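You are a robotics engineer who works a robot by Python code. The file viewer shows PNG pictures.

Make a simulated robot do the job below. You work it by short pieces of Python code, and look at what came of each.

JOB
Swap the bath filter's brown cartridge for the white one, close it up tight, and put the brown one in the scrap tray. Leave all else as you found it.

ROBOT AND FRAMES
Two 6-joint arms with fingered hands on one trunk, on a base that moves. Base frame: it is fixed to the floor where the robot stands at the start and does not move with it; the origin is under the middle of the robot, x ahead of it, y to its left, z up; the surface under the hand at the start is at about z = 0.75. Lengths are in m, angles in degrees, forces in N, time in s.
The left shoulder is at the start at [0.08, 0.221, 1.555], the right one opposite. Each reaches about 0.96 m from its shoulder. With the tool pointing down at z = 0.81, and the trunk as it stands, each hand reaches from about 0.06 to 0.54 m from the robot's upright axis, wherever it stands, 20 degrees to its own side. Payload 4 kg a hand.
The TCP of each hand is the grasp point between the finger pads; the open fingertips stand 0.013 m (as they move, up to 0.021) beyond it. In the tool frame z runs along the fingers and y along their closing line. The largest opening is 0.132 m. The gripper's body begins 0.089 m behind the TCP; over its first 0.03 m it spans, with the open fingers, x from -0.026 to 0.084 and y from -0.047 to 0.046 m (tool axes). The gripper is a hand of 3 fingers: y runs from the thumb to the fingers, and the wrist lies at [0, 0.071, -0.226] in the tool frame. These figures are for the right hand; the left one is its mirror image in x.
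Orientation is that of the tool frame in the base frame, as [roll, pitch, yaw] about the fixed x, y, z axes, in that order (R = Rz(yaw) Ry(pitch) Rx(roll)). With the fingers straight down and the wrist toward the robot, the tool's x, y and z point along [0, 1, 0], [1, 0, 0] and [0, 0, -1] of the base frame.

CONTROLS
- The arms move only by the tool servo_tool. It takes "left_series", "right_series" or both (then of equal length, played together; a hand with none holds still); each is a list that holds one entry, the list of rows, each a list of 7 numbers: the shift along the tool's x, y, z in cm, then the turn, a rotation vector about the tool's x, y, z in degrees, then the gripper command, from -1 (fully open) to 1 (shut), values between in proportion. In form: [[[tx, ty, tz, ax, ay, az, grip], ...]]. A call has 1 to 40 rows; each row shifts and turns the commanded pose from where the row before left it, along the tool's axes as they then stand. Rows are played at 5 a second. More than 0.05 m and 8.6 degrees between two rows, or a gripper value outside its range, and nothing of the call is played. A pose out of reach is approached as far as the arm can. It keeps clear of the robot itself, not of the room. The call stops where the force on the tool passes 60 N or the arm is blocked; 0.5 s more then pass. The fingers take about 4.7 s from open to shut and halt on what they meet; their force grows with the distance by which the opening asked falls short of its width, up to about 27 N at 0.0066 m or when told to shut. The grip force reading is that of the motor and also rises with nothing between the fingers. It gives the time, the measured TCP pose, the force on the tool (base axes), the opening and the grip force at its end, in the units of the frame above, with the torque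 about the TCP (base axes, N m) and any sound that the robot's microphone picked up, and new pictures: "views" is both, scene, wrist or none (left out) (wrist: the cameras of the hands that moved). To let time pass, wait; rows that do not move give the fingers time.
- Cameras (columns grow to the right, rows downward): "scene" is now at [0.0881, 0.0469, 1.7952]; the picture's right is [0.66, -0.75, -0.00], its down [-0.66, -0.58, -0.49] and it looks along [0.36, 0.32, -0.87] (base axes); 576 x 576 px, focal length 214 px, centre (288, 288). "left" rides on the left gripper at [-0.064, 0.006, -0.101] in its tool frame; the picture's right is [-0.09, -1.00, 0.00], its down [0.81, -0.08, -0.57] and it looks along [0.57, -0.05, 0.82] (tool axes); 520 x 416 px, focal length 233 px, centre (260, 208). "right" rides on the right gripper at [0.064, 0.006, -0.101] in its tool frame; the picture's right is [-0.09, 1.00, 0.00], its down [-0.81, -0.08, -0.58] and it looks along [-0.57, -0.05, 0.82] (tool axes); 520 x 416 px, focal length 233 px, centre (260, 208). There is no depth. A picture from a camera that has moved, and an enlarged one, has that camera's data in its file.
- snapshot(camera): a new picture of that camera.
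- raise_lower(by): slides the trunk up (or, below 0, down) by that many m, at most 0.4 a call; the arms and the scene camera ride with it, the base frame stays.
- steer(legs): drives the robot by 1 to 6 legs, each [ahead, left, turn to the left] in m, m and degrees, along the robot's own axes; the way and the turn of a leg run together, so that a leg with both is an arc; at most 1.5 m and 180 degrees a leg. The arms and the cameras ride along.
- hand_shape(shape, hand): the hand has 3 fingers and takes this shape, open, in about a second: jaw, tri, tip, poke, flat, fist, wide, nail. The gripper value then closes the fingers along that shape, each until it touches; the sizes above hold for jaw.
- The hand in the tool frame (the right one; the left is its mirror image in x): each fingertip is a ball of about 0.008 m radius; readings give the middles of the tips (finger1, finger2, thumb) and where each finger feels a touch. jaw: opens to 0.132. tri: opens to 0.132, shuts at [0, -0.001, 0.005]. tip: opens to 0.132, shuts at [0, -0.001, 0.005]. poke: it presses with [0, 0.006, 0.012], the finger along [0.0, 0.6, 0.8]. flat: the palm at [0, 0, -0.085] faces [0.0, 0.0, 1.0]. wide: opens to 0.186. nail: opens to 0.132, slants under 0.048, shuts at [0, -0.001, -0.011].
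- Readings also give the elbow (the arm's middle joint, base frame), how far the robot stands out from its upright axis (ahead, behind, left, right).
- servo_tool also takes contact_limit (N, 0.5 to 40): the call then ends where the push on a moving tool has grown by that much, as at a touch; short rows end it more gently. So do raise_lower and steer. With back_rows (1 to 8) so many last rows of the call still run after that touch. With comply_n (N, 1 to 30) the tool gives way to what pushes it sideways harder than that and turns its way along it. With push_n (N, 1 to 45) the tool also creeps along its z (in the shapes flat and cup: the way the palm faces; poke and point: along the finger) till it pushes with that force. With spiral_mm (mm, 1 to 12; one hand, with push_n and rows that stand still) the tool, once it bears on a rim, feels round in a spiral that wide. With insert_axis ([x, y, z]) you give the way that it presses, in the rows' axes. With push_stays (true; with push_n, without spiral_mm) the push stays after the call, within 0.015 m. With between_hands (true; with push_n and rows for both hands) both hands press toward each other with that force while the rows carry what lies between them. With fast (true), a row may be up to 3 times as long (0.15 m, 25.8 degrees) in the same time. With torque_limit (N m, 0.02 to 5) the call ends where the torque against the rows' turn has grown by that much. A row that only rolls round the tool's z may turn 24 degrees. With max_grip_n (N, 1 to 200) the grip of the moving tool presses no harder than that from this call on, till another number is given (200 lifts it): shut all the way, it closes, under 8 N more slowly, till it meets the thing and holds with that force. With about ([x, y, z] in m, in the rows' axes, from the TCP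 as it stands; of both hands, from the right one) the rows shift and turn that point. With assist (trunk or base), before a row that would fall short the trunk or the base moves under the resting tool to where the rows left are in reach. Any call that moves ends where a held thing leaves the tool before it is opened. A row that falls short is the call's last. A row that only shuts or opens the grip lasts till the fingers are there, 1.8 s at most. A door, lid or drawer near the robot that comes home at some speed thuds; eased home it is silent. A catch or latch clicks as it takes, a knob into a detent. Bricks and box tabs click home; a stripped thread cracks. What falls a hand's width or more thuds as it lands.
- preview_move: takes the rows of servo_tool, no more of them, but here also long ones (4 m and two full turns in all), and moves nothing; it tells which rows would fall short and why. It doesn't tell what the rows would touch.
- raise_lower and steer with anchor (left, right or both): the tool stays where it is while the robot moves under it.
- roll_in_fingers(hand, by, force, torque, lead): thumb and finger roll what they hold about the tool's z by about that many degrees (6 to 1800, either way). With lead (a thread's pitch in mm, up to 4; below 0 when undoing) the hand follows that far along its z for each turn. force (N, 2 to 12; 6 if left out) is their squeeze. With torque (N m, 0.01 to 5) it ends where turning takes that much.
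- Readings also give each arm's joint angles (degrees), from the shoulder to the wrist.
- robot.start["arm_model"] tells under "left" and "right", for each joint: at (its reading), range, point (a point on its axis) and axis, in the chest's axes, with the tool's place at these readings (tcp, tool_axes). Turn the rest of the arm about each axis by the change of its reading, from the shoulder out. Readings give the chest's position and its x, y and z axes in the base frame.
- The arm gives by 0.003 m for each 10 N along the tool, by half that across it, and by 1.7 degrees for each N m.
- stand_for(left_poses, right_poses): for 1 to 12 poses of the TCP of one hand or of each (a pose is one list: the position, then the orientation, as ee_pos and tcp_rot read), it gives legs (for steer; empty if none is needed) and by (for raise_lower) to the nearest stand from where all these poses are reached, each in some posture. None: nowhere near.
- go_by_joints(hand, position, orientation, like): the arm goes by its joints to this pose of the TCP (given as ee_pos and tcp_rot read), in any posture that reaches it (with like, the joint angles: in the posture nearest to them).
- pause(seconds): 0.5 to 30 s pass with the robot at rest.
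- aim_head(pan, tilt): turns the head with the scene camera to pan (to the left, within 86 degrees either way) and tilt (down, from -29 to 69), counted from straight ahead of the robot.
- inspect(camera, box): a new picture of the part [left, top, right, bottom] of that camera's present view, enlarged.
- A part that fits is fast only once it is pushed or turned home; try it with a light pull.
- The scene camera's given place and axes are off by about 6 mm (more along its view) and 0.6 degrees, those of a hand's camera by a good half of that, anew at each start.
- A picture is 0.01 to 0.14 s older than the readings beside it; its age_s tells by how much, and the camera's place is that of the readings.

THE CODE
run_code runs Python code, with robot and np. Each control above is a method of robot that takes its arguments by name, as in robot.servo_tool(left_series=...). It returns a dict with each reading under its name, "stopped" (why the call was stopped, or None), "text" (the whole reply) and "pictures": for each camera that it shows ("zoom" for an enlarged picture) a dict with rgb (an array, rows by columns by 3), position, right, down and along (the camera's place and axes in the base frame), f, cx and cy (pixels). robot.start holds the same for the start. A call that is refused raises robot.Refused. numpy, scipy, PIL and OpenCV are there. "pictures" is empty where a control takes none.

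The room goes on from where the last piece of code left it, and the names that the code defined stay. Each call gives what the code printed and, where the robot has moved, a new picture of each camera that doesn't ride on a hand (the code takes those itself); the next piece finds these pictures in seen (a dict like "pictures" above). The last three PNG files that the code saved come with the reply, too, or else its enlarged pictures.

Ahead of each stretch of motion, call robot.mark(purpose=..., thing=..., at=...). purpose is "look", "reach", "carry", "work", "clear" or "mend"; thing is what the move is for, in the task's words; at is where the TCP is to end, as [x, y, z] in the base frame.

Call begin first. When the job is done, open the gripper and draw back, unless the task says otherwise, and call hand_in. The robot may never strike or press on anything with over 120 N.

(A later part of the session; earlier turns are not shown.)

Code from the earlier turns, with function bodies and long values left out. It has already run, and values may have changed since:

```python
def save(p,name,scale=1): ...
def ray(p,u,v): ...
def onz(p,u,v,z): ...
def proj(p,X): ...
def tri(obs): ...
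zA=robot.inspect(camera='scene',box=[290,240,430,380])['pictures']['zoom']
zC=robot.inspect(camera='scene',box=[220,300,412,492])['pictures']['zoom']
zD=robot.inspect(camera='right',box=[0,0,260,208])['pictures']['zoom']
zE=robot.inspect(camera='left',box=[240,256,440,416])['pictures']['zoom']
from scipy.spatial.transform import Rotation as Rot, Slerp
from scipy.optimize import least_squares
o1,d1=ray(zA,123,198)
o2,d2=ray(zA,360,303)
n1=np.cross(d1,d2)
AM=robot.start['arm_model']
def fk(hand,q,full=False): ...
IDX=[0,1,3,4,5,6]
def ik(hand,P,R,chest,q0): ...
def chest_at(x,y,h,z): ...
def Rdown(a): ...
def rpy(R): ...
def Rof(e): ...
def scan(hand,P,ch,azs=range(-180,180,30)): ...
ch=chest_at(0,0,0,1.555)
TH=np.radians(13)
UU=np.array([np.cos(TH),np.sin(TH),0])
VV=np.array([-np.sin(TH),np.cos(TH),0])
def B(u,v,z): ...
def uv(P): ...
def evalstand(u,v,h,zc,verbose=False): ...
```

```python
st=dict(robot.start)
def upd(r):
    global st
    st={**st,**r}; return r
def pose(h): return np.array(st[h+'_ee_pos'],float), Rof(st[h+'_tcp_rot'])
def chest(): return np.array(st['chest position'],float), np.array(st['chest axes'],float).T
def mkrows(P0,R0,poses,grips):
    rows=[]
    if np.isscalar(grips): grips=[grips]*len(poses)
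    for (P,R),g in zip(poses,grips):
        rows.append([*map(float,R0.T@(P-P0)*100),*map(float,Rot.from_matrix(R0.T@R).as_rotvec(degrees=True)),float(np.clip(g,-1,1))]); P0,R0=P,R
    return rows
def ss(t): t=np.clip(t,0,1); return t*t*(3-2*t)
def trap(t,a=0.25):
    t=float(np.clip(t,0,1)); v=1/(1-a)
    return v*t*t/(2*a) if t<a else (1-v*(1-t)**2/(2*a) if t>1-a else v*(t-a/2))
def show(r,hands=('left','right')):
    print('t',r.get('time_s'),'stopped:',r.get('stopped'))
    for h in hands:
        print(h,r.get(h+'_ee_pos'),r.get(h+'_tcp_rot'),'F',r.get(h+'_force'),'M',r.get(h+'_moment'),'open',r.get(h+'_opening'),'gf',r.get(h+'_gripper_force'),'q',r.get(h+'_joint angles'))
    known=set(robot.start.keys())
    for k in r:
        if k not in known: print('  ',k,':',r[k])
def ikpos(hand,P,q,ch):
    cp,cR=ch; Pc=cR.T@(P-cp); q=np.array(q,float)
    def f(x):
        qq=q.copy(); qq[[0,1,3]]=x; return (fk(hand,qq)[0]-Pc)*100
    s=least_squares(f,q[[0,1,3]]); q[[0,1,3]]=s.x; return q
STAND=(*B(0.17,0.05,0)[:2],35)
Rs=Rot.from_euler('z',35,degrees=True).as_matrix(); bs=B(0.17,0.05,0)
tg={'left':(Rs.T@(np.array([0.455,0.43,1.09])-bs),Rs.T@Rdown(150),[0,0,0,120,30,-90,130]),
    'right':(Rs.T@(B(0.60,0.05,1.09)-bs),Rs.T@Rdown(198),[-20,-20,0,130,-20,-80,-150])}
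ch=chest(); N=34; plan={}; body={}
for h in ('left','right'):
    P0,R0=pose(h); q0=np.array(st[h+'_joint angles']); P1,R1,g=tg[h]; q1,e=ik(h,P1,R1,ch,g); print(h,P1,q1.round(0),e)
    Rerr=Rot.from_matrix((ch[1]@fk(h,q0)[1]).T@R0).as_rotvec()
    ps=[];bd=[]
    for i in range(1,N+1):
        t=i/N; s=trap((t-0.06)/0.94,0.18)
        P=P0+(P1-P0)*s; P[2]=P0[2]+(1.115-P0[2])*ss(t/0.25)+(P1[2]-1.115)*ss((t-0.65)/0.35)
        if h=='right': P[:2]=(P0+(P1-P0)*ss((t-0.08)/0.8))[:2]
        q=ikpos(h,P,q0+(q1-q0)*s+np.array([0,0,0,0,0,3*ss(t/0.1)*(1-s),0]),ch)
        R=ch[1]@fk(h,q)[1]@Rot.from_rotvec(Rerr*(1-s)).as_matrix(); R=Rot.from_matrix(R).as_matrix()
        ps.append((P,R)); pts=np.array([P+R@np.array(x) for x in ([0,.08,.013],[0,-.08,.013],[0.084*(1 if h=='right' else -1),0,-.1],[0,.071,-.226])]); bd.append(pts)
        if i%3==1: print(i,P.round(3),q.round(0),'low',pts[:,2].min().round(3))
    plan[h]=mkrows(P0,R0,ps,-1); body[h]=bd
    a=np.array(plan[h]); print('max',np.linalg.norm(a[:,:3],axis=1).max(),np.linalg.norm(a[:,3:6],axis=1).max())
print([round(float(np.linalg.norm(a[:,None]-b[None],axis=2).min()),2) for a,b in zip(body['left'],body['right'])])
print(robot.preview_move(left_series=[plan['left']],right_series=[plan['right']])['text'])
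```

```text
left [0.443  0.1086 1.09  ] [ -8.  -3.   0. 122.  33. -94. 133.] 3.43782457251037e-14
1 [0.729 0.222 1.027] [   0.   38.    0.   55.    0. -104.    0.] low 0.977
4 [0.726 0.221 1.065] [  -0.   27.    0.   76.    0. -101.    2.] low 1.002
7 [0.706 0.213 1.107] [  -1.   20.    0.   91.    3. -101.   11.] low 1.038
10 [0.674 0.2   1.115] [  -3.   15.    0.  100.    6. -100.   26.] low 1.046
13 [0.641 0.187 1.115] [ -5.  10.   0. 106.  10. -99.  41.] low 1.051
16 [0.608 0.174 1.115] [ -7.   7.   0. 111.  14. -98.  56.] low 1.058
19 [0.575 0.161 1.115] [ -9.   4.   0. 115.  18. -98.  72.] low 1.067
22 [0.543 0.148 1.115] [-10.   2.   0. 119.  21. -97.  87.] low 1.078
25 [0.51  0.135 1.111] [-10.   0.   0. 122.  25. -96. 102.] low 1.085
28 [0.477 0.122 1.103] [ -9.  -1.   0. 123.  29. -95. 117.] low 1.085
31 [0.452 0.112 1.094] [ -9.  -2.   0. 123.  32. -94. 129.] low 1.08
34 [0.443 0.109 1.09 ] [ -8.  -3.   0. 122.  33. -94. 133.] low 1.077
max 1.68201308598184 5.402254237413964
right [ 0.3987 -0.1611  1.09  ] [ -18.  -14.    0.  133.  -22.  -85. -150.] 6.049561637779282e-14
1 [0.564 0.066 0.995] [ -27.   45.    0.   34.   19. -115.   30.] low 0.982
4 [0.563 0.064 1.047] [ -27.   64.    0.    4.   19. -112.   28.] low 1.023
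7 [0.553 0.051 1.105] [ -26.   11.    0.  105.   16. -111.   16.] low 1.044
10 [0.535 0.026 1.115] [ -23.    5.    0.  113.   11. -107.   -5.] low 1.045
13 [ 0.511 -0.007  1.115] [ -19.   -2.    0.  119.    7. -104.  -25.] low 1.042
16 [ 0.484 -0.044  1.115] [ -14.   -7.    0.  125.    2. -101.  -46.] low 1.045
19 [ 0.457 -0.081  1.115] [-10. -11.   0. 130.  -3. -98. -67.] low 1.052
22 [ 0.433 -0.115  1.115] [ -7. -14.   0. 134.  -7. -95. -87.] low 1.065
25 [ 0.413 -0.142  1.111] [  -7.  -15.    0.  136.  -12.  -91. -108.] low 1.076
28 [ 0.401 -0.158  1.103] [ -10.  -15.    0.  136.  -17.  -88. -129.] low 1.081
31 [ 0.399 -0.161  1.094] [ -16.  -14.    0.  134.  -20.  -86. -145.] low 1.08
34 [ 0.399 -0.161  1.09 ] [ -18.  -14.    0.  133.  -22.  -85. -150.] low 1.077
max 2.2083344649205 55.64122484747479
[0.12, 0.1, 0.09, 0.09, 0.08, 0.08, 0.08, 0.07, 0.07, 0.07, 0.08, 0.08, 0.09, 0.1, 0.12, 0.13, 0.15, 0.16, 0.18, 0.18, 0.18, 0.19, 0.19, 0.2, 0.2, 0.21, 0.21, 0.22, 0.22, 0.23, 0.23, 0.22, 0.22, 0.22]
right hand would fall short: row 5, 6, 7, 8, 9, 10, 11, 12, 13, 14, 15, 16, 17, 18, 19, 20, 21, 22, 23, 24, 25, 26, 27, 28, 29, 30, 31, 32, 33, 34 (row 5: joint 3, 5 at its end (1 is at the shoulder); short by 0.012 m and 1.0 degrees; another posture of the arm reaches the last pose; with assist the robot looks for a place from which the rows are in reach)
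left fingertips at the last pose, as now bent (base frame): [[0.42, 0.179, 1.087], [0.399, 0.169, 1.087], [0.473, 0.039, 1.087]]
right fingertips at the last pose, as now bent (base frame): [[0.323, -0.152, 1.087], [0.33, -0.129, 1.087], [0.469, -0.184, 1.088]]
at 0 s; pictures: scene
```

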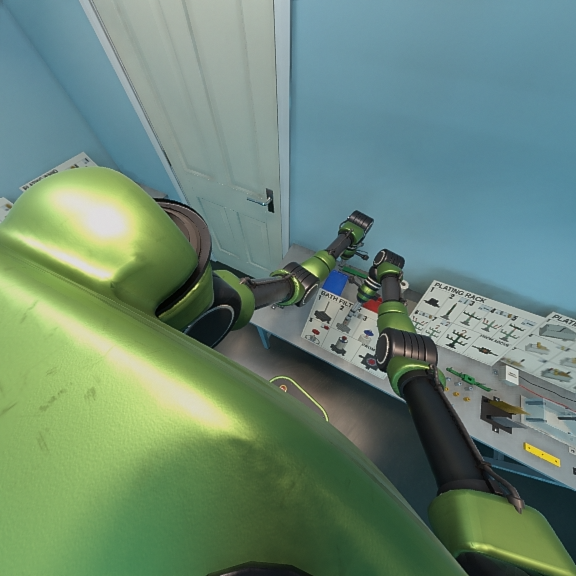

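```python
def segd(P,A,Bb):
    d=Bb-A; t=np.clip((P-A)@d/(d@d),0,1); return np.linalg.norm(P-A-t*d)
def board_d(P):
    u,v,z=uv(P); dv=max(0,v-0.12,-0.31-v)
    return np.hypot(segd(np.array([u,z]),np.array([0.396,0.75]),np.array([0.547,1.013])),dv)
def armpts(h,q,ch,half=0.075):
    P,R,pts=fk(h,q,True); W=lambda x: ch[0]+ch[1]@x; sg=1 if h=='right' else -1
    out=[(W(P+R@np.array(x)),r_) for x,r_ in (([0.012,half,.005],.009),([-0.012,half,.005],.009),([0,-half,.005],.009),([0,.05,-.05],.025),([0,-.05,-.05],.02),([0.066*sg,0,-.108],.025),([0,0,-.11],.04),([0,.03,-.16],.05),([0,.071,-.226],.06))]
    for t in np.linspace(0,1,8): out.append((W(pts[3]+(pts[5]-pts[3])*t),0.075-0.035*min(1,t*1.8)))
    return out
def clear_board(h,q,ch,half=0.075): return min(board_d(p)-r_ for p,r_ in armpts(h,q,ch,half))
h='right'; P0,R0=pose(h); q0=np.array(st[h+'_joint angles']); P1,R1,g=tg[h]; q1,e=ik(h,P1,R1,ch,g)
Rerr=Rot.from_matrix((ch[1]@fk(h,q0)[1]).T@R0).as_rotvec()
ps=[];qq=q0.copy();bd=[]
for i in range(1,N+1):
    t=i/N; s=trap((t-0.06)/0.94,0.18); s2=0.45*ss(t/0.25)+0.55*ss(t/0.85)
    P=P0+(P1-P0)*ss((t-0.08)/0.8); P[2]=P0[2]+(1.10-P0[2])*ss(t/0.28)+(P1[2]-1.10)*ss((t-0.65)/0.35)
    q=q0+(q1-q0)*np.array([s,s2,0,s2,s,s2,s])
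    R=Rot.from_matrix(ch[1]@fk(h,q)[1]@Rot.from_rotvec(Rerr*(1-s)).as_matrix()).as_matrix()
    qq,e=ik(h,P,R,ch,qq); ps.append((P,R))
    bd.append(np.array([P+R@np.array(x) for x in ([0,.08,.013],[0,-.08,.013],[0.084,0,-.1],[0,.071,-.226])]))
    print(i,P.round(3),qq.round(0),round(e,2),'clear',round(clear_board(h,qq,ch),3),'hands',np.linalg.norm(bd[-1][:,None]-body['left'][i-1][None],axis=2).min().round(3))
plan[h]=mkrows(P0,R0,ps,-1)
a=np.array(plan[h]); print('max',np.linalg.norm(a[:,:3],axis=1).max(),np.linalg.norm(a[:,3:6],axis=1).max())
print(robot.preview_move(left_series=[plan['left']],right_series=[plan['right']])['text'])
```

```text
1 [0.564 0.066 0.994] [ -27.   44.    0.   37.   19. -115.   30.] 0.13 clear 0.023 hands 0.122
2 [0.564 0.066 1.003] [ -27.   41.    0.   43.   20. -115.   31.] 0.96 clear 0.02 hands 0.118
3 [0.564 0.066 1.016] [ -27.   35.    0.   55.   20. -115.   32.] 1.66 clear 0.017 hands 0.118
4 [0.563 0.064 1.032] [ -27.   29.    0.   69.   20. -115.   31.] 1.74 clear 0.021 hands 0.124
5 [0.56  0.061 1.049] [ -27.   23.    0.   81.   19. -115.   29.] 1.2 clear 0.031 hands 0.114
6 [0.557 0.057 1.066] [ -26.   18.    0.   91.   18. -115.   24.] 0.34 clear 0.043 hands 0.103
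7 [0.553 0.051 1.081] [ -26.   15.    0.   98.   17. -114.   18.] 0.0 clear 0.051 hands 0.093
8 [0.547 0.043 1.093] [ -25.   11.    0.  103.   15. -112.   11.] 0.0 clear 0.056 hands 0.084
9 [0.541 0.035 1.099] [ -23.    9.    0.  107.   14. -111.    3.] 0.0 clear 0.061 hands 0.078
10 [0.535 0.026 1.1  ] [ -22.    6.    0.  109.   12. -110.   -6.] 0.0 clear 0.065 hands 0.078
11 [0.527 0.015 1.1  ] [ -20.    4.    0.  112.   11. -108.  -14.] 0.0 clear 0.068 hands 0.083
12 [0.519 0.004 1.1  ] [ -19.    2.    0.  114.    9. -106.  -23.] 0.0 clear 0.071 hands 0.09
13 [ 0.511 -0.007  1.1  ] [ -17.   -1.    0.  116.    8. -104.  -31.] 0.0 clear 0.075 hands 0.1
14 [ 0.502 -0.019  1.1  ] [ -15.   -3.    0.  118.    7. -102.  -40.] 0.0 clear 0.079 hands 0.112
15 [ 0.493 -0.031  1.1  ] [-13.  -5.   0. 120.   6. -99. -49.] 0.0 clear 0.083 hands 0.127
16 [ 0.484 -0.044  1.1  ] [-11.  -7.   0. 121.   6. -97. -57.] 0.0 clear 0.088 hands 0.143
17 [ 0.475 -0.056  1.1  ] [ -9.  -8.   0. 123.   5. -95. -66.] 0.0 clear 0.093 hands 0.16
18 [ 0.466 -0.069  1.1  ] [ -7. -10.   0. 124.   4. -93. -74.] 0.0 clear 0.098 hands 0.178
19 [ 0.457 -0.081  1.1  ] [ -5. -11.   0. 126.   4. -91. -82.] 0.0 clear 0.104 hands 0.184
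20 [ 0.449 -0.093  1.1  ] [ -4. -12.   0. 127.   3. -89. -90.] 0.0 clear 0.11 hands 0.189
21 [ 0.44  -0.104  1.1  ] [ -3. -13.   0. 129.   3. -88. -97.] 0.0 clear 0.116 hands 0.195
22 [ 0.433 -0.115  1.1  ] [  -2.  -14.    0.  130.    2.  -86. -105.] 0.0 clear 0.122 hands 0.201
23 [ 0.425 -0.125  1.1  ] [  -1.  -15.    0.  132.    1.  -85. -111.] 0.0 clear 0.127 hands 0.207
24 [ 0.419 -0.134  1.099] [  -1.  -16.    0.  133.   -0.  -84. -118.] 0.0 clear 0.132 hands 0.212
25 [ 0.413 -0.142  1.099] [  -2.  -16.    0.  134.   -2.  -83. -124.] 0.0 clear 0.137 hands 0.218
26 [ 0.408 -0.148  1.097] [  -3.  -17.    0.  135.   -4.  -83. -129.] 0.0 clear 0.14 hands 0.223
27 [ 0.404 -0.154  1.096] [  -5.  -17.    0.  135.   -7.  -82. -134.] 0.0 clear 0.143 hands 0.227
28 [ 0.401 -0.158  1.095] [  -8.  -17.    0.  135.  -10.  -83. -138.] 0.0 clear 0.144 hands 0.231
29 [ 0.399 -0.16   1.094] [ -10.  -16.    0.  135.  -14.  -83. -142.] 0.0 clear 0.144 hands 0.233
30 [ 0.399 -0.161  1.093] [ -13.  -15.    0.  135.  -16.  -84. -145.] 0.0 clear 0.143 hands 0.231
31 [ 0.399 -0.161  1.092] [ -15.  -15.    0.  134.  -19.  -84. -147.] 0.0 clear 0.142 hands 0.226
32 [ 0.399 -0.161  1.091] [ -17.  -14.    0.  134.  -20.  -85. -149.] 0.0 clear 0.14 hands 0.223
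33 [ 0.399 -0.161  1.09 ] [ -17.  -14.    0.  133.  -21.  -85. -150.] 0.0 clear 0.14 hands 0.221
34 [ 0.399 -0.161  1.09 ] [ -18.  -14.    0.  133.  -22.  -85. -150.] 0.0 clear 0.139 hands 0.221
max 1.7675579248122733 7.839469061859109
left hand would fall short: row 11, 12, 13 (row 11: the arm would meet the other arm; short by 0.008 m and 3.0 degrees; another posture of the arm reaches the last pose; with assist the robot looks for a place from which the rows are in reach)
right hand would fall short: row 1, 2, 3, 4, 5, 6, 7, 8, 9, 10, 11, 12, 13, 14, 15, 16, 17, 18, 19, 20, 21, 22, 23, 27, 28, 29, 30, 31 (row 1: joint 5 at its end (1 is at the shoulder); short by 0.003 m and 1.0 degrees; another posture of the arm reaches the last pose; with assist the robot looks for a place from which the rows are in reach)
left fingertips at the last pose, as now bent (base frame): [[0.42, 0.179, 1.087], [0.399, 0.169, 1.087], [0.473, 0.039, 1.087]]
right fingertips at the last pose, as now bent (base frame): [[0.323, -0.152, 1.087], [0.33, -0.129, 1.087], [0.469, -0.185, 1.088]]
at 0 s; pictures: scene
```

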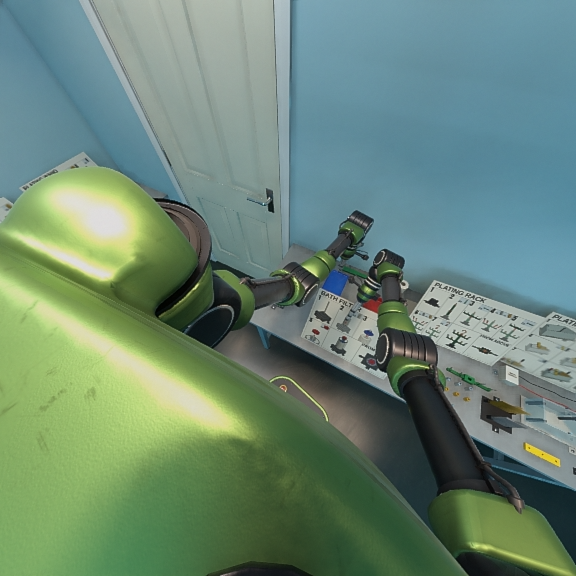

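```python
def jplan(h,qs,ch,q0,g=-1):
    P0,R0=pose(h); p,r_=fk(h,q0); dP=P0-(ch[0]+ch[1]@p); dR=Rot.from_matrix((ch[1]@r_).T@R0).as_rotvec(); ps=[]
    for i,q in enumerate(qs):
        w=1-ss((i+1)/len(qs)); p,r_=fk(h,q)
        ps.append((ch[0]+ch[1]@p+dP*w,Rot.from_matrix(ch[1]@r_@Rot.from_rotvec(dR*w).as_matrix()).as_matrix()))
    return ps,mkrows(P0,R0,ps,g)
N=32; QS={}
for h in ('left','right'):
    q0=np.array(st[h+'_joint angles']); P1,R1,g=tg[h]; q1,e=ik(h,P1,R1,ch,g); qs=[]
    for i in range(1,N+1):
        t=i/N; s=trap(t,0.15)
        if h=='right':
            f=0.45*trap(t/0.25,0.3)+0.55*ss(t/0.85); s5=0.5*min(1,t/0.2)+0.5*s
            w=[ss((t-0.05)/0.4),0.33*trap(t/0.25,0.3)+0.67*ss(t/0.85),0,f,s,s5,s]
        else:
            w=[ss((t-0.3)/0.7),s,0,0.2*ss(t/0.3)+0.8*s,s,s,s]
        qs.append(q0+(q1-q0)*np.array(w))
    ps,plan[h]=jplan(h,qs,ch,q0); QS[h]=qs
    a=np.array(plan[h]); print('max',np.linalg.norm(a[:,:3],axis=1).max(),np.linalg.norm(a[:,3:6],axis=1).max())
    for i in list(range(0,8))+list(range(8,N,3)): print(i+1,ps[i][0].round(3),round(clear_board(h,qs[i],ch),3))
print([round(min(np.linalg.norm(p-p2)-r1-r2 for p,r1 in armpts('left',a,ch) for p2,r2 in armpts('right',b,ch)),3) for a,b in zip(QS['left'],QS['right'])])
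print(robot.preview_move(left_series=[plan['left']],right_series=[plan['right']])['text'])
```

```text
max 1.8563609241002514 5.428490074378851
1 [0.731 0.222 1.026] 0.129
2 [0.734 0.223 1.032] 0.133
3 [0.738 0.225 1.042] 0.138
4 [0.742 0.227 1.054] 0.144
5 [0.744 0.229 1.067] 0.149
6 [0.744 0.232 1.08 ] 0.154
7 [0.741 0.234 1.091] 0.157
8 [0.737 0.237 1.1  ] 0.158
9 [0.73  0.238 1.104] 0.156
12 [0.699 0.239 1.098] 0.136
15 [0.664 0.229 1.09 ] 0.113
18 [0.624 0.21  1.084] 0.081
21 [0.58  0.186 1.08 ] 0.051
24 [0.534 0.16  1.079] 0.039
27 [0.486 0.133 1.082] 0.061
30 [0.45  0.113 1.088] 0.089
max 2.654708571797473 10.323088500620758
1 [0.574 0.072 0.989] 0.017
2 [0.588 0.08  0.989] -0.001
3 [0.604 0.086 0.996] 0.0
4 [0.618 0.089 1.009] 0.006
5 [0.628 0.089 1.029] 0.016
6 [0.633 0.083 1.055] 0.026
7 [0.631 0.074 1.074] 0.026
8 [0.625 0.063 1.082] 0.024
9 [0.62  0.053 1.084] 0.021
12 [0.591 0.024 1.09 ] 0.007
15 [0.544 0.005 1.094] 0.025
18 [ 0.493 -0.014  1.095] 0.061
21 [ 0.447 -0.044  1.095] 0.095
24 [ 0.415 -0.081  1.093] 0.122
27 [ 0.4   -0.122  1.09 ] 0.135
30 [ 0.399 -0.155  1.089] 0.139
[np.float64(0.049), np.float64(0.051), np.float64(0.059), np.float64(0.062), np.float64(0.058), np.float64(0.048), np.float64(0.044), np.float64(0.051), np.float64(0.061), np.float64(0.07), np.float64(0.08), np.float64(0.091), np.float64(0.096), np.float64(0.099), np.float64(0.101), np.float64(0.102), np.float64(0.107), np.float64(0.114), np.float64(0.122), np.float64(0.132), np.float64(0.143), np.float64(0.153), np.float64(0.164), np.float64(0.174), np.float64(0.181), np.float64(0.187), np.float64(0.191), np.float64(0.191), np.float64(0.187), np.float64(0.184), np.float64(0.182), np.float64(0.181)]
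every row is in reach
left fingertips at the last pose, as now bent (base frame): [[0.42, 0.179, 1.086], [0.399, 0.169, 1.086], [0.473, 0.039, 1.087]]
right fingertips at the last pose, as now bent (base frame): [[0.323, -0.152, 1.087], [0.33, -0.129, 1.087], [0.469, -0.185, 1.088]]
at 0 s; pictures: scene
```

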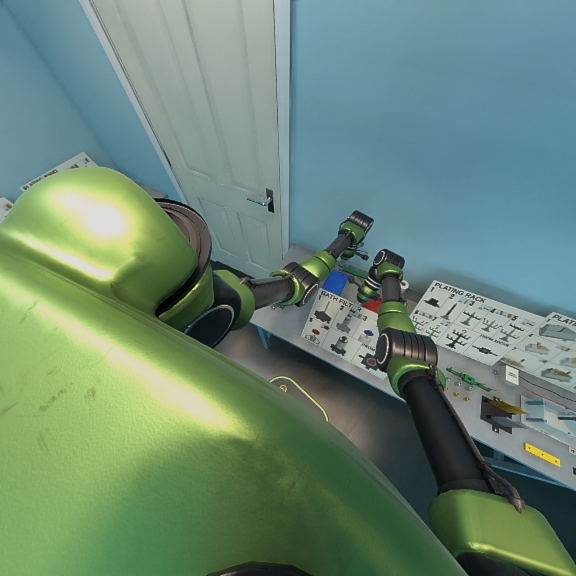

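```python
h='right'; P0,R0=pose(h); q0=np.array(st[h+'_joint angles']); P1,R1,g=tg[h]; q1,e=ik(h,P1,R1,ch,g); qs=[]
for i in range(1,N+1):
    t=i/N; s=trap(t,0.15)
    f=0.42*trap(t/0.3,0.2)+0.58*ss(t/0.9); s5=0.5*min(1,t/0.25)+0.5*s
    qs.append(q0+(q1-q0)*np.array([ss((t-0.05)/0.4),0.36*trap(t/0.3,0.2)+0.64*ss(t/0.9),0,f,s,s5,s]))
ps,_=jplan(h,qs,ch,q0); ps2=[];qq=q0.copy();qr=[]
for i,(P,R) in enumerate(ps):
    t=(i+1)/N
    Pn=P0+(P1-P0)*ss((t-0.08)/0.92); Pn[2]=P0[2]+(1.105-P0[2])*ss(t/0.3)+(P1[2]-1.105)*ss((t-0.6)/0.4)
    qq,e=ik(h,Pn,R,ch,qq); ps2.append((Pn,R)); qr.append(qq)
    print(i+1,Pn.round(3),qq.round(0),round(e,2),round(clear_board(h,qq,ch),3),round(min(np.linalg.norm(p-p2)-r1-r2 for p,r1 in armpts('left',QS['left'][i],ch) for p2,r2 in armpts('right',qq,ch)),3))
plan[h]=mkrows(P0,R0,ps2,-1)
a=np.array(plan[h]); print('max',np.linalg.norm(a[:,:3],axis=1).max(),np.linalg.norm(a[:,3:6],axis=1).max())
print(robot.preview_move(left_series=[plan['left']],right_series=[plan['right']])['text'])
```

```text
1 [0.564 0.066 0.994] [ -27.   43.    0.   40.   19. -115.   30.] 0.29 0.022 0.052
2 [0.564 0.066 1.004] [ -27.   38.    0.   49.   19. -115.   29.] 1.1 0.017 0.062
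3 [0.564 0.065 1.017] [ -27.   32.    0.   61.   19. -115.   27.] 1.63 0.016 0.079
4 [0.563 0.064 1.034] [ -27.   26.    0.   73.   18. -115.   23.] 1.69 0.021 0.091
5 [0.56  0.061 1.051] [ -26.   22.    0.   83.   17. -115.   17.] 1.3 0.03 0.09
6 [0.557 0.057 1.069] [ -26.   18.    0.   92.   15. -115.   11.] 0.52 0.04 0.087
7 [0.554 0.052 1.084] [ -25.   14.    0.   99.   13. -113.    4.] 0.0 0.047 0.09
8 [0.549 0.045 1.097] [ -24.   10.    0.  105.   11. -110.   -3.] 0.0 0.049 0.098
9 [0.543 0.038 1.104] [ -23.    7.    0.  108.    9. -108.  -10.] 0.0 0.052 0.107
10 [0.537 0.029 1.105] [ -22.    5.    0.  110.    8. -106.  -17.] 0.0 0.055 0.115
11 [0.531 0.02  1.105] [ -21.    4.    0.  112.    6. -105.  -24.] 0.0 0.058 0.119
12 [0.524 0.011 1.105] [ -20.    2.    0.  114.    4. -104.  -31.] 0.0 0.061 0.124
13 [0.516 0.    1.105] [ -19.    0.    0.  116.    3. -102.  -39.] 0.0 0.065 0.13
14 [ 0.508 -0.01   1.105] [ -17.   -1.    0.  117.    2. -101.  -47.] 0.0 0.069 0.134
15 [ 0.5   -0.022  1.105] [ -16.   -2.    0.  119.    1. -100.  -55.] 0.0 0.074 0.138
16 [ 0.492 -0.033  1.105] [-14.  -4.   0. 120.  -0. -98. -63.] 0.0 0.078 0.143
17 [ 0.484 -0.045  1.105] [-13.  -5.   0. 122.  -1. -97. -71.] 0.0 0.084 0.148
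18 [ 0.475 -0.056  1.105] [-12.  -6.   0. 123.  -2. -96. -79.] 0.0 0.089 0.154
19 [ 0.467 -0.068  1.105] [-11.  -7.   0. 125.  -3. -95. -86.] 0.0 0.095 0.16
20 [ 0.459 -0.079  1.105] [-10.  -8.   0. 126.  -4. -94. -94.] 0.0 0.1 0.166
21 [ 0.451 -0.09   1.104] [  -9.   -8.    0.  128.   -5.  -92. -101.] 0.0 0.106 0.173
22 [ 0.443 -0.1    1.103] [  -9.   -9.    0.  129.   -6.  -91. -108.] 0.0 0.111 0.18
23 [ 0.436 -0.11   1.102] [  -9.  -10.    0.  130.   -7.  -90. -114.] 0.0 0.116 0.186
24 [ 0.429 -0.12   1.1  ] [  -9.  -11.    0.  131.   -9.  -89. -121.] 0.0 0.121 0.19
25 [ 0.422 -0.129  1.099] [ -10.  -11.    0.  132.  -11.  -88. -127.] 0.0 0.125 0.193
26 [ 0.416 -0.137  1.097] [ -11.  -12.    0.  133.  -13.  -87. -132.] 0.0 0.129 0.197
27 [ 0.411 -0.144  1.095] [ -13.  -13.    0.  133.  -15.  -87. -137.] 0.0 0.132 0.2
28 [ 0.407 -0.15   1.093] [ -14.  -13.    0.  133.  -17.  -86. -142.] 0.0 0.135 0.199
29 [ 0.403 -0.154  1.092] [ -16.  -13.    0.  133.  -19.  -86. -146.] 0.0 0.137 0.193
30 [ 0.401 -0.158  1.091] [ -17.  -14.    0.  133.  -20.  -85. -148.] 0.0 0.138 0.186
31 [ 0.399 -0.16   1.09 ] [ -18.  -14.    0.  133.  -21.  -85. -150.] 0.0 0.139 0.183
32 [ 0.399 -0.161  1.09 ] [ -18.  -14.    0.  133.  -22.  -85. -150.] 0.0 0.139 0.181
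max 1.815514349815681 8.580724702053699
right hand would fall short: row 1, 2, 3, 4, 5, 6, 7, 8, 9, 10, 11, 12, 13, 14, 15, 16, 17, 18, 19, 20, 21, 22, 26, 27, 28, 29, 30 (row 1: joint 5 at its end (1 is at the shoulder); short by 0.004 m and 3.0 degrees; another posture of the arm reaches the last pose; with assist the robot looks for a place from which the rows are in reach)
left fingertips at the last pose, as now bent (base frame): [[0.42, 0.179, 1.086], [0.399, 0.169, 1.086], [0.473, 0.039, 1.087]]
right fingertips at the last pose, as now bent (base frame): [[0.323, -0.153, 1.087], [0.33, -0.13, 1.087], [0.469, -0.185, 1.088]]
at 0 s; pictures: scene
```

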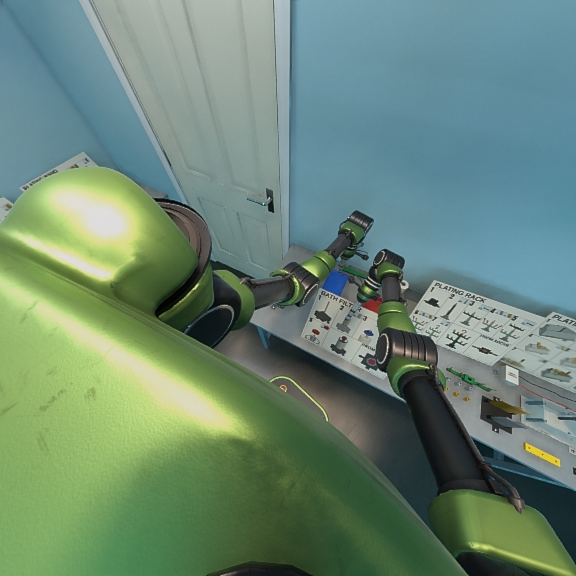

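```python
from scipy.interpolate import BSpline
def optpath(h,q0,q1,ch,N,cost,K=9,init=None):
    kn=np.r_[[0]*3,np.linspace(0,1,K-2),[1]*3]; ts=np.arange(1,N+1)/N
    Bm=np.array([BSpline(kn,np.eye(K)[k],3)(ts) for k in range(K)]).T
    c0=np.array([q0+(q1-q0)*w for w in np.linspace(0,1,K)]) if init is None else np.linalg.lstsq(Bm,np.array(init),rcond=None)[0]
    def qs_of(x):
        c=np.zeros((K,7)); c[0]=q0; c[-1]=q1; c[-2]=q1; c[1:-2][:,IDX]=x.reshape(-1,6); return Bm@c
    def f(x):
        qs=qs_of(x); al=np.vstack([q0,q0,qs,q1])
        return np.r_[(np.diff(al,2,axis=0)*0.25).ravel(),(np.diff(al,axis=0)*0.03).ravel(),cost(qs)]
    s=least_squares(f,c0[1:-2][:,IDX].ravel(),max_nfev=25); return qs_of(s.x)
def cost(qs):
    out=[];Pp,Rp=fk('right',q0)
    for i,q in enumerate(qs):
        P,R=fk('right',q); ang=np.degrees(np.arccos(np.clip((np.trace(Rp.T@R)-1)/2,-1,1)))
        out+=[max(0,min(0.05,0.018+0.0025*max(0,i-3))-clear_board('right',q,ch))*500 if i<20 else 0, max(0,-113.5-q[5])*3, max(0,ang-8.0)*3, np.linalg.norm(P-Pp)*20]; Pp,Rp=P,R
    return np.array(out)
import time; t0=time.time()
qr=optpath('right',q0,q1,ch,N,cost,K=11,init=qr); print(time.time()-t0)
ps,plan['right']=jplan('right',qr,ch,q0)
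for i in list(range(12))+list(range(12,N,3)): print(i+1,ps[i][0].round(3),qr[i].round(0),round(clear_board('right',qr[i],ch),3),round(min(np.linalg.norm(p-p2)-r1-r2 for p,r1 in armpts('left',QS['left'][i],ch) for p2,r2 in armpts('right',qr[i],ch)),3))
a=np.array(plan['right']); print('max',np.linalg.norm(a[:,:3],axis=1).max(),np.linalg.norm(a[:,3:6],axis=1).max())
print(robot.preview_move(left_series=[plan['left']],right_series=[plan['right']])['text'])
```

```text
8.348757982254028
1 [0.563 0.072 0.98 ] [ -28.   42.    0.   39.   19. -114.   29.] 0.02 0.052
2 [0.561 0.076 0.974] [ -28.   39.    0.   44.   19. -113.   27.] 0.018 0.056
3 [0.557 0.077 0.972] [ -28.   35.    0.   52.   19. -113.   23.] 0.018 0.066
4 [0.553 0.075 0.974] [ -27.   30.    0.   60.   18. -113.   19.] 0.021 0.084
5 [0.547 0.071 0.98 ] [ -27.   25.    0.   68.   17. -113.   14.] 0.021 0.106
6 [0.542 0.065 0.989] [ -26.   21.    0.   76.   16. -113.    8.] 0.023 0.124
7 [0.535 0.057 1.   ] [ -25.   17.    0.   83.   14. -113.    1.] 0.031 0.126
8 [0.526 0.048 1.011] [ -25.   13.    0.   90.   12. -112.   -6.] 0.043 0.131
9 [0.516 0.039 1.022] [ -24.    9.    0.   96.   11. -111.  -13.] 0.048 0.137
10 [0.506 0.029 1.031] [ -23.    6.    0.  101.    9. -110.  -20.] 0.055 0.144
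11 [0.496 0.019 1.04 ] [ -22.    3.    0.  105.    7. -108.  -27.] 0.066 0.151
12 [0.486 0.01  1.047] [ -21.    1.    0.  109.    6. -107.  -34.] 0.077 0.155
13 [0.478 0.    1.054] [ -19.   -2.    0.  112.    4. -105.  -42.] 0.083 0.158
16 [ 0.458 -0.028  1.071] [ -16.   -6.    0.  119.    0. -100.  -64.] 0.094 0.162
19 [ 0.443 -0.056  1.082] [-13.  -8.   0. 124.  -4. -96. -87.] 0.103 0.169
22 [ 0.43  -0.084  1.088] [ -13.  -10.    0.  128.   -7.  -91. -108.] 0.111 0.181
25 [ 0.419 -0.112  1.091] [ -14.  -11.    0.  131.  -12.  -88. -126.] 0.12 0.188
28 [ 0.409 -0.138  1.091] [ -16.  -13.    0.  132.  -17.  -86. -141.] 0.129 0.189
31 [ 0.4   -0.159  1.09 ] [ -18.  -14.    0.  133.  -21.  -85. -149.] 0.139 0.182
max 1.7398248003780674 7.319483832319614
every row is in reach
left fingertips at the last pose, as now bent (base frame): [[0.42, 0.179, 1.086], [0.399, 0.169, 1.086], [0.473, 0.039, 1.087]]
right fingertips at the last pose, as now bent (base frame): [[0.323, -0.153, 1.087], [0.33, -0.13, 1.087], [0.469, -0.185, 1.088]]
at 0 s; pictures: scene
```

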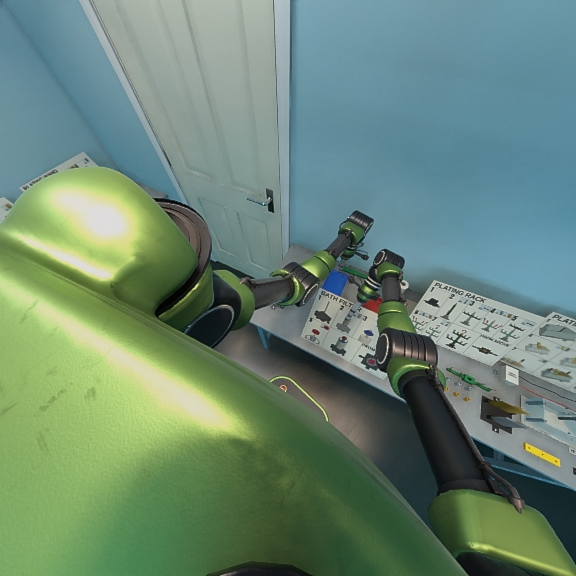

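```python
def armpts(h,q,ch,half=0.075):
    P,R,pts=fk(h,q,True); sg=1 if h=='right' else -1
    L=[([0.012,half,.005],.009),([-0.012,half,.005],.009),([0,-half,.005],.009),([0,.066,-.022],.021),([0,-.066,-.022],.012),([0,.05,-.05],.024),([0,-.05,-.05],.014),([0,.03,-.075],.024),([0,-.03,-.075],.015),([0.066*sg,0,-.108],.025),([0,0,-.12],.04),([-0.05*sg,0.01,-.135],.025),([0,.03,-.16],.05),([0,.071,-.226],.06)]
    X=np.vstack([P+np.array([x for x,_ in L])@R.T, pts[3]+np.outer(np.linspace(0,1,8),pts[5]-pts[3])])
    rr=[r_ for _,r_ in L]+[0.075-0.035*min(1,t*1.8) for t in np.linspace(0,1,8)]
    return list(zip(ch[0]+X@ch[1].T,rr))
N=36
def cost(qs):
    out=[];Pp,Rp=fk('right',q0)
    for i,q in enumerate(qs):
        P,R=fk('right',q); ang=np.degrees(np.arccos(np.clip((np.trace(Rp.T@R)-1)/2,-1,1))); z=(ch[0]+ch[1]@P)[2]
        out+=[max(0,min(0.06,0.024+0.004*max(0,i-2))-clear_board('right',q,ch))*800 if i<20 else 0, max(0,-114.3-q[5])*5, max(0,ang-8.0)*3, np.linalg.norm(P-Pp)*20,max(0,min(1.09,0.985+0.008*(i-1))-z)*150]; Pp,Rp=P,R
    return np.array(out)
ini=np.array([np.interp(np.linspace(0,1,N),np.linspace(0,1,len(qr)),qr[:,k]) for k in range(7)]).T
qr2=optpath('right',q0,q1,ch,N,cost,K=12,init=ini)
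ps,plan['right']=jplan('right',qr2,ch,q0)
q0l=np.array(st['left_joint angles']); q1l,e=ik('left',*tg['left'][:2],ch,tg['left'][2])
QS['left']=[q0l+(q1l-q0l)*np.array([ss((t-0.3)/0.7),trap(t,.15),0,0.2*ss(t/0.3)+0.8*trap(t,.15)]+[trap(t,.15)]*3) for t in np.arange(1,N+1)/N]
_,plan['left']=jplan('left',QS['left'],ch,q0l)
for i in list(range(12))+list(range(12,N,3)): print(i+1,ps[i][0].round(3),qr2[i].round(0),round(clear_board('right',qr2[i],ch),3),round(clear_board('left',QS['left'][i],ch),3),round(min(np.linalg.norm(p-p2)-r1-r2 for p,r1 in armpts('left',QS['left'][i],ch) for p2,r2 in armpts('right',qr2[i],ch)),3))
print('now',clear_board('right',q0,ch))
a=np.array(plan['right']); print('max',np.linalg.norm(a[:,:3],axis=1).max(),np.linalg.norm(a[:,3:6],axis=1).max())
print(robot.preview_move(left_series=[plan['left']],right_series=[plan['right']])['text'])
```

```text
1 [0.562 0.078 0.987] [ -28.   43.    0.   39.   20. -114.   29.] 0.025 0.132 0.047
2 [0.56  0.093 0.987] [ -29.   41.    0.   43.   21. -114.   27.] 0.024 0.135 0.048
3 [0.556 0.107 0.991] [ -29.   38.    0.   48.   23. -114.   24.] 0.025 0.139 0.052
4 [0.551 0.117 0.998] [ -29.   35.    0.   55.   24. -114.   21.] 0.028 0.144 0.06
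5 [0.546 0.122 1.005] [ -29.   31.    0.   62.   24. -114.   17.] 0.032 0.149 0.07
6 [0.541 0.121 1.014] [ -29.   27.    0.   69.   24. -114.   12.] 0.036 0.153 0.075
7 [0.535 0.115 1.022] [ -28.   23.    0.   76.   23. -114.    7.] 0.042 0.157 0.083
8 [0.528 0.107 1.032] [ -27.   20.    0.   83.   22. -114.    1.] 0.048 0.159 0.092
9 [0.519 0.097 1.041] [ -26.   16.    0.   89.   21. -113.   -5.] 0.056 0.159 0.102
10 [0.51  0.085 1.049] [ -25.   12.    0.   95.   20. -112.  -11.] 0.064 0.157 0.112
11 [0.5   0.073 1.058] [ -24.    9.    0.  100.   18. -111.  -17.] 0.071 0.152 0.115
12 [0.491 0.062 1.066] [ -23.    6.    0.  104.   16. -110.  -24.] 0.079 0.145 0.119
13 [0.483 0.051 1.074] [ -22.    3.    0.  108.   14. -109.  -31.] 0.085 0.139 0.122
16 [0.46  0.021 1.091] [ -19.   -3.    0.  117.    8. -104.  -51.] 0.098 0.117 0.133
19 [ 0.441 -0.007  1.096] [ -18.   -7.    0.  123.    2. -100.  -71.] 0.106 0.093 0.145
22 [ 0.427 -0.035  1.095] [-16.  -9.   0. 126.  -3. -95. -91.] 0.111 0.065 0.155
25 [ 0.417 -0.065  1.092] [ -16.  -10.    0.  129.   -8.  -91. -109.] 0.116 0.043 0.166
28 [ 0.41  -0.095  1.09 ] [ -17.  -11.    0.  131.  -12.  -88. -125.] 0.122 0.042 0.178
31 [ 0.406 -0.124  1.091] [ -18.  -13.    0.  132.  -17.  -86. -139.] 0.128 0.067 0.161
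34 [ 0.401 -0.153  1.09 ] [ -18.  -14.    0.  133.  -21.  -85. -148.] 0.137 0.09 0.156
now 0.029789913185005873
max 1.7503526573479413 6.556943017959903
every row is in reach
left fingertips at the last pose, as now bent (base frame): [[0.42, 0.179, 1.086], [0.399, 0.169, 1.086], [0.473, 0.039, 1.087]]
right fingertips at the last pose, as now bent (base frame): [[0.323, -0.152, 1.087], [0.33, -0.129, 1.087], [0.469, -0.184, 1.088]]
at 0 s; pictures: scene
```

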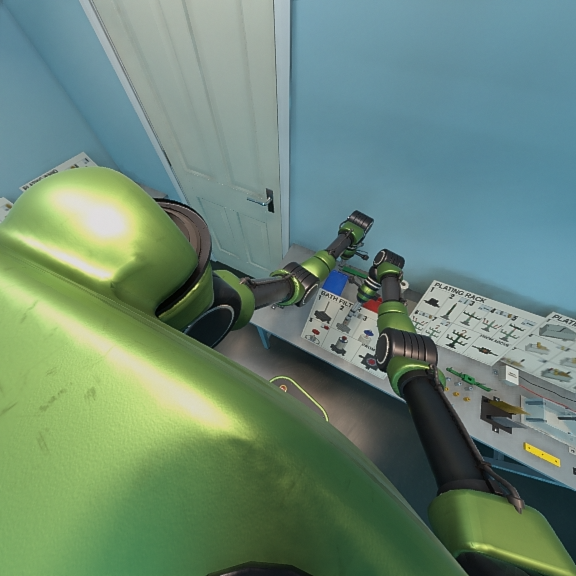

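```python
robot.mark(purpose='reach',thing="bath filter's red nut",at=[0.443,0.109,1.09])
r=upd(robot.servo_tool(left_series=[plan['left']],right_series=[plan['right']],views='both')); show(r); print(r['text'])
S1=r['pictures']['scene'];L1=r['pictures']['left'];R1p=r['pictures']['right']
save(L1,'l.png',2); save(R1p,'r.png',2)
zF=robot.inspect(camera='scene',box=[240,230,430,420])['pictures']['zoom']; save(zF,'a.png',2)
```

```text
t 8.6 stopped: None
left [0.4405, 0.1075, 1.0909] [179.7, -0.1, -154.8] F [0.2, -0.2, -0.3] M [-0.04, 0.0, 0.03] open 0.132 gf 0.1 q [-8.7, -2.9, 0.0, 123.2, 32.2, -94.5, 134.0]
right [0.3975, -0.1631, 1.0919] [179.9, 0.4, -107.0] F [0.1, -0.9, -0.6] M [-0.02, -0.01, -0.01] open 0.1319 gf 0.1 q [-17.5, -14.5, 0.0, 134.2, -21.3, -85.1, -150.1]
   left joints allow a turn about the tool's z of : [30.0, -40.0]
   right joints allow a turn about the tool's z of : [50.0, -20.0]
time_s: 8.6
left_ee_pos: [0.4405, 0.1075, 1.0909]
left_tcp_rot: [179.7, -0.1, -154.8]
left_force: [0.2, -0.2, -0.3]
left_moment: [-0.04, 0.0, 0.03]
left_opening: 0.132
left_gripper_force: 0.1
left_shape: jaw
left_fingertips: [[-0.0118, 0.0744, 0.0048], [0.0122, 0.074, 0.0047], [-0.0002, -0.0754, 0.0045]]
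left_joint angles: [-8.7, -2.9, 0.0, 123.2, 32.2, -94.5, 134.0]
left_elbow: [0.0966, 0.2194, 1.1782]
right_ee_pos: [0.3975, -0.1631, 1.0919]
right_tcp_rot: [179.9, 0.4, -107.0]
right_force: [0.1, -0.9, -0.6]
right_moment: [-0.02, -0.01, -0.01]
right_opening: 0.1319
right_gripper_force: 0.1
right_shape: jaw
right_fingertips: [[0.0122, 0.0742, 0.0043], [-0.0118, 0.0732, 0.0052], [0.0, -0.075, 0.0035]]
right_joint angles: [-17.5, -14.5, 0.0, 134.2, -21.3, -85.1, -150.1]
right_elbow: [0.0236, -0.2388, 1.178]
left joints allow a turn about the tool's z of: [30.0, -40.0]
right joints allow a turn about the tool's z of: [50.0, -20.0]
trunk travel left (down, up): [-0.807, 0.033]
robot x, y, heading: [-0.001, 0.0012, -0.2]
stands out: [0.523, 0.29, 0.302, 0.311]
chest position: [0.0026, 0.001, 1.5548]
chest axes: [[1.0, 0.0, -0.0012], [0.0, 1.0, 0.0], [0.0012, 0.0, 1.0]]
head pan, tilt: [41.3, 60.7]
at 9 s; pictures: scene, l.png, r.png, a.png
```

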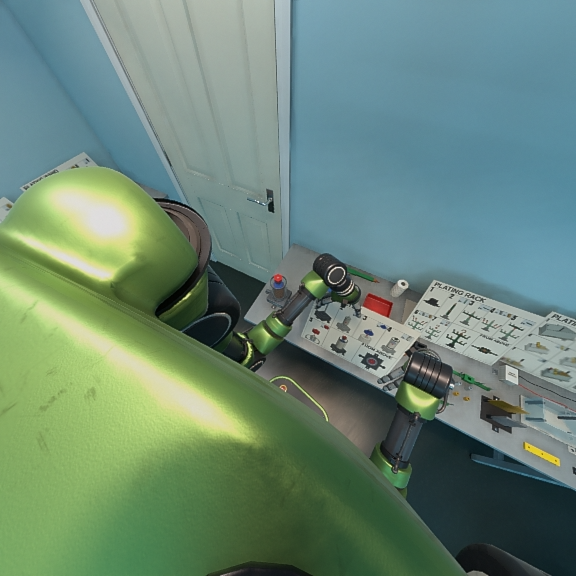

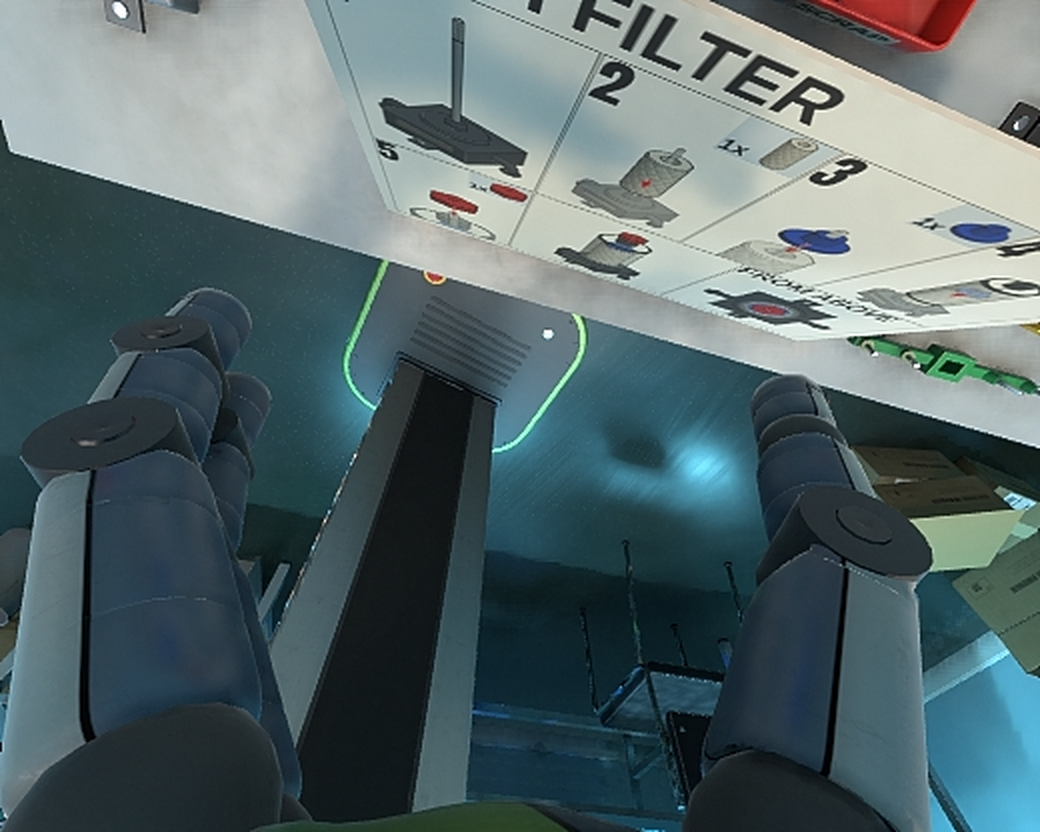

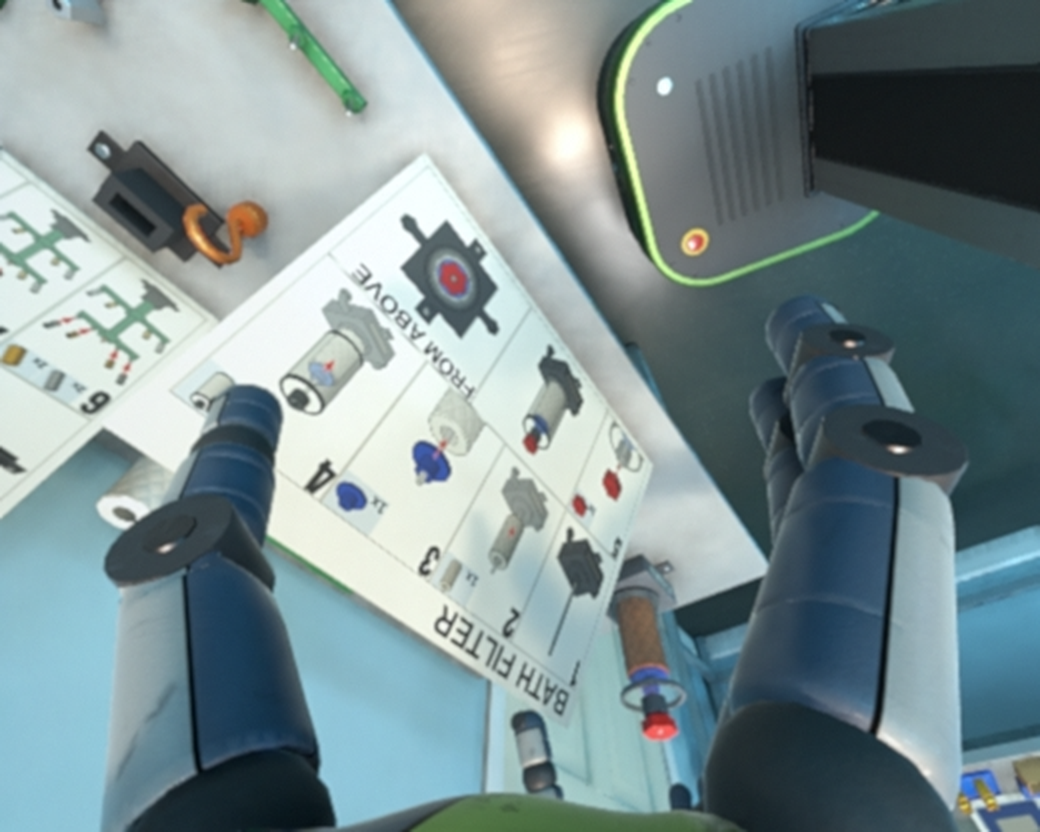

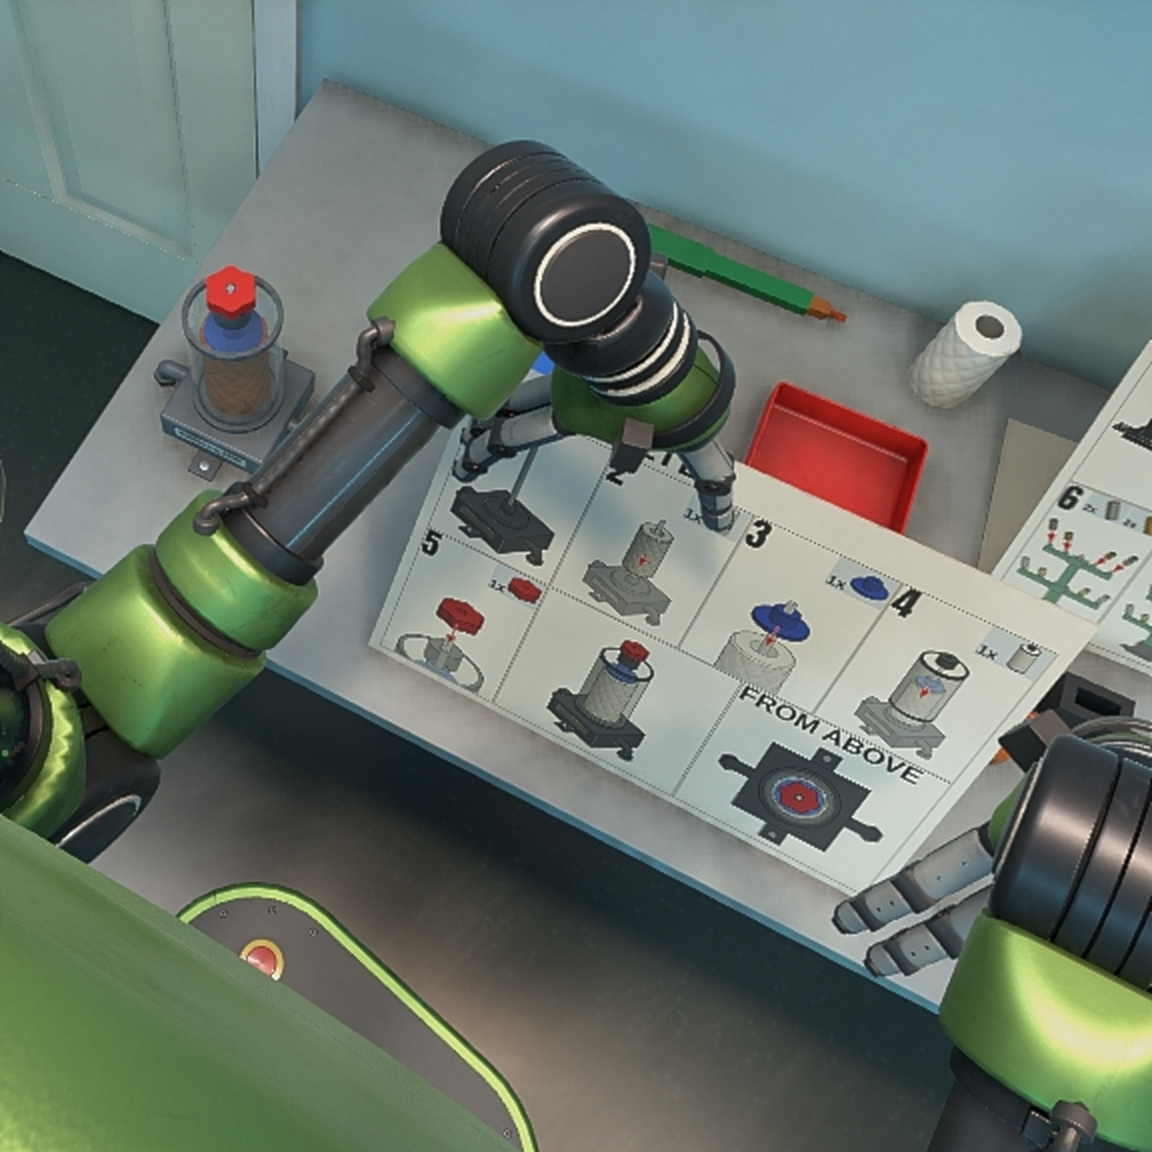

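```python
zG=robot.inspect(camera='scene',box=[250,260,310,320])['pictures']['zoom']; save(zG,'a.png',2)
zH=robot.inspect(camera='right',box=[270,270,400,374])['pictures']['zoom']; save(zH,'b.png',2)
zI=robot.inspect(camera='scene',box=[355,265,435,345])['pictures']['zoom']; save(zI,'c.png',2)
print('nut',tri([(zF,231/2,288/2),(R1p,660/2,732/2)]))
print('white top',tri([(zF,990/2,327/2),(R1p,123/2,513/2)]))
print('bolt',tri([(zF,204/2,465/2),(R1p,665/2,568/2),(L1,120/2,9/2)]))
print('bench corner',tri([(zF,24/2,532/2),(L1,9/2,151/2)]))
print('board br',tri([(zF,857/2,893/2),(R1p,425/2,153/2),(L1,793/2,339/2)]))
print('board bl',tri([(zF,369/2,645/2),(R1p,652/2,461/2),(L1,388/2,210/2)]))
print('board tr',tri([(zF,1097/2,626/2),(R1p,101/2,424/2)]))
print('board tl',tri([(zA,123,198),(R1p,568/2,730/2)]))
print('estop',tri([(zF,262/2,958/2),(R1p,695/2,242/2),(L1,434/2,275/2)]))
```

```text
nut (array([0.4535, 0.4289, 0.9547]), [0.0042, 0.0042])
white top (array([ 0.8983, -0.0369,  0.8461]), [0.0065, 0.0065])
bolt (array([0.3909, 0.4158, 0.7482]), [0.0034, 0.0046, 0.0014])
bench corner (array([0.2403, 0.4906, 0.7444]), [0.0006, 0.0006])
board br (array([ 0.458 , -0.2033,  0.7493]), [0.0109, 0.0076, 0.0043])
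board bl (array([0.3612, 0.2013, 0.7447]), [0.0025, 0.0031, 0.0026])
board tr (array([ 0.6018, -0.1728,  1.0114]), [0.0062, 0.0062])
board tl (array([0.5083, 0.2354, 1.0116]), [0.0048, 0.0048])
estop (array([0.147 , 0.14  , 0.2597]), [0.0043, 0.0046, 0.0045])
at 9 s; pictures: a.png, b.png, c.png
```

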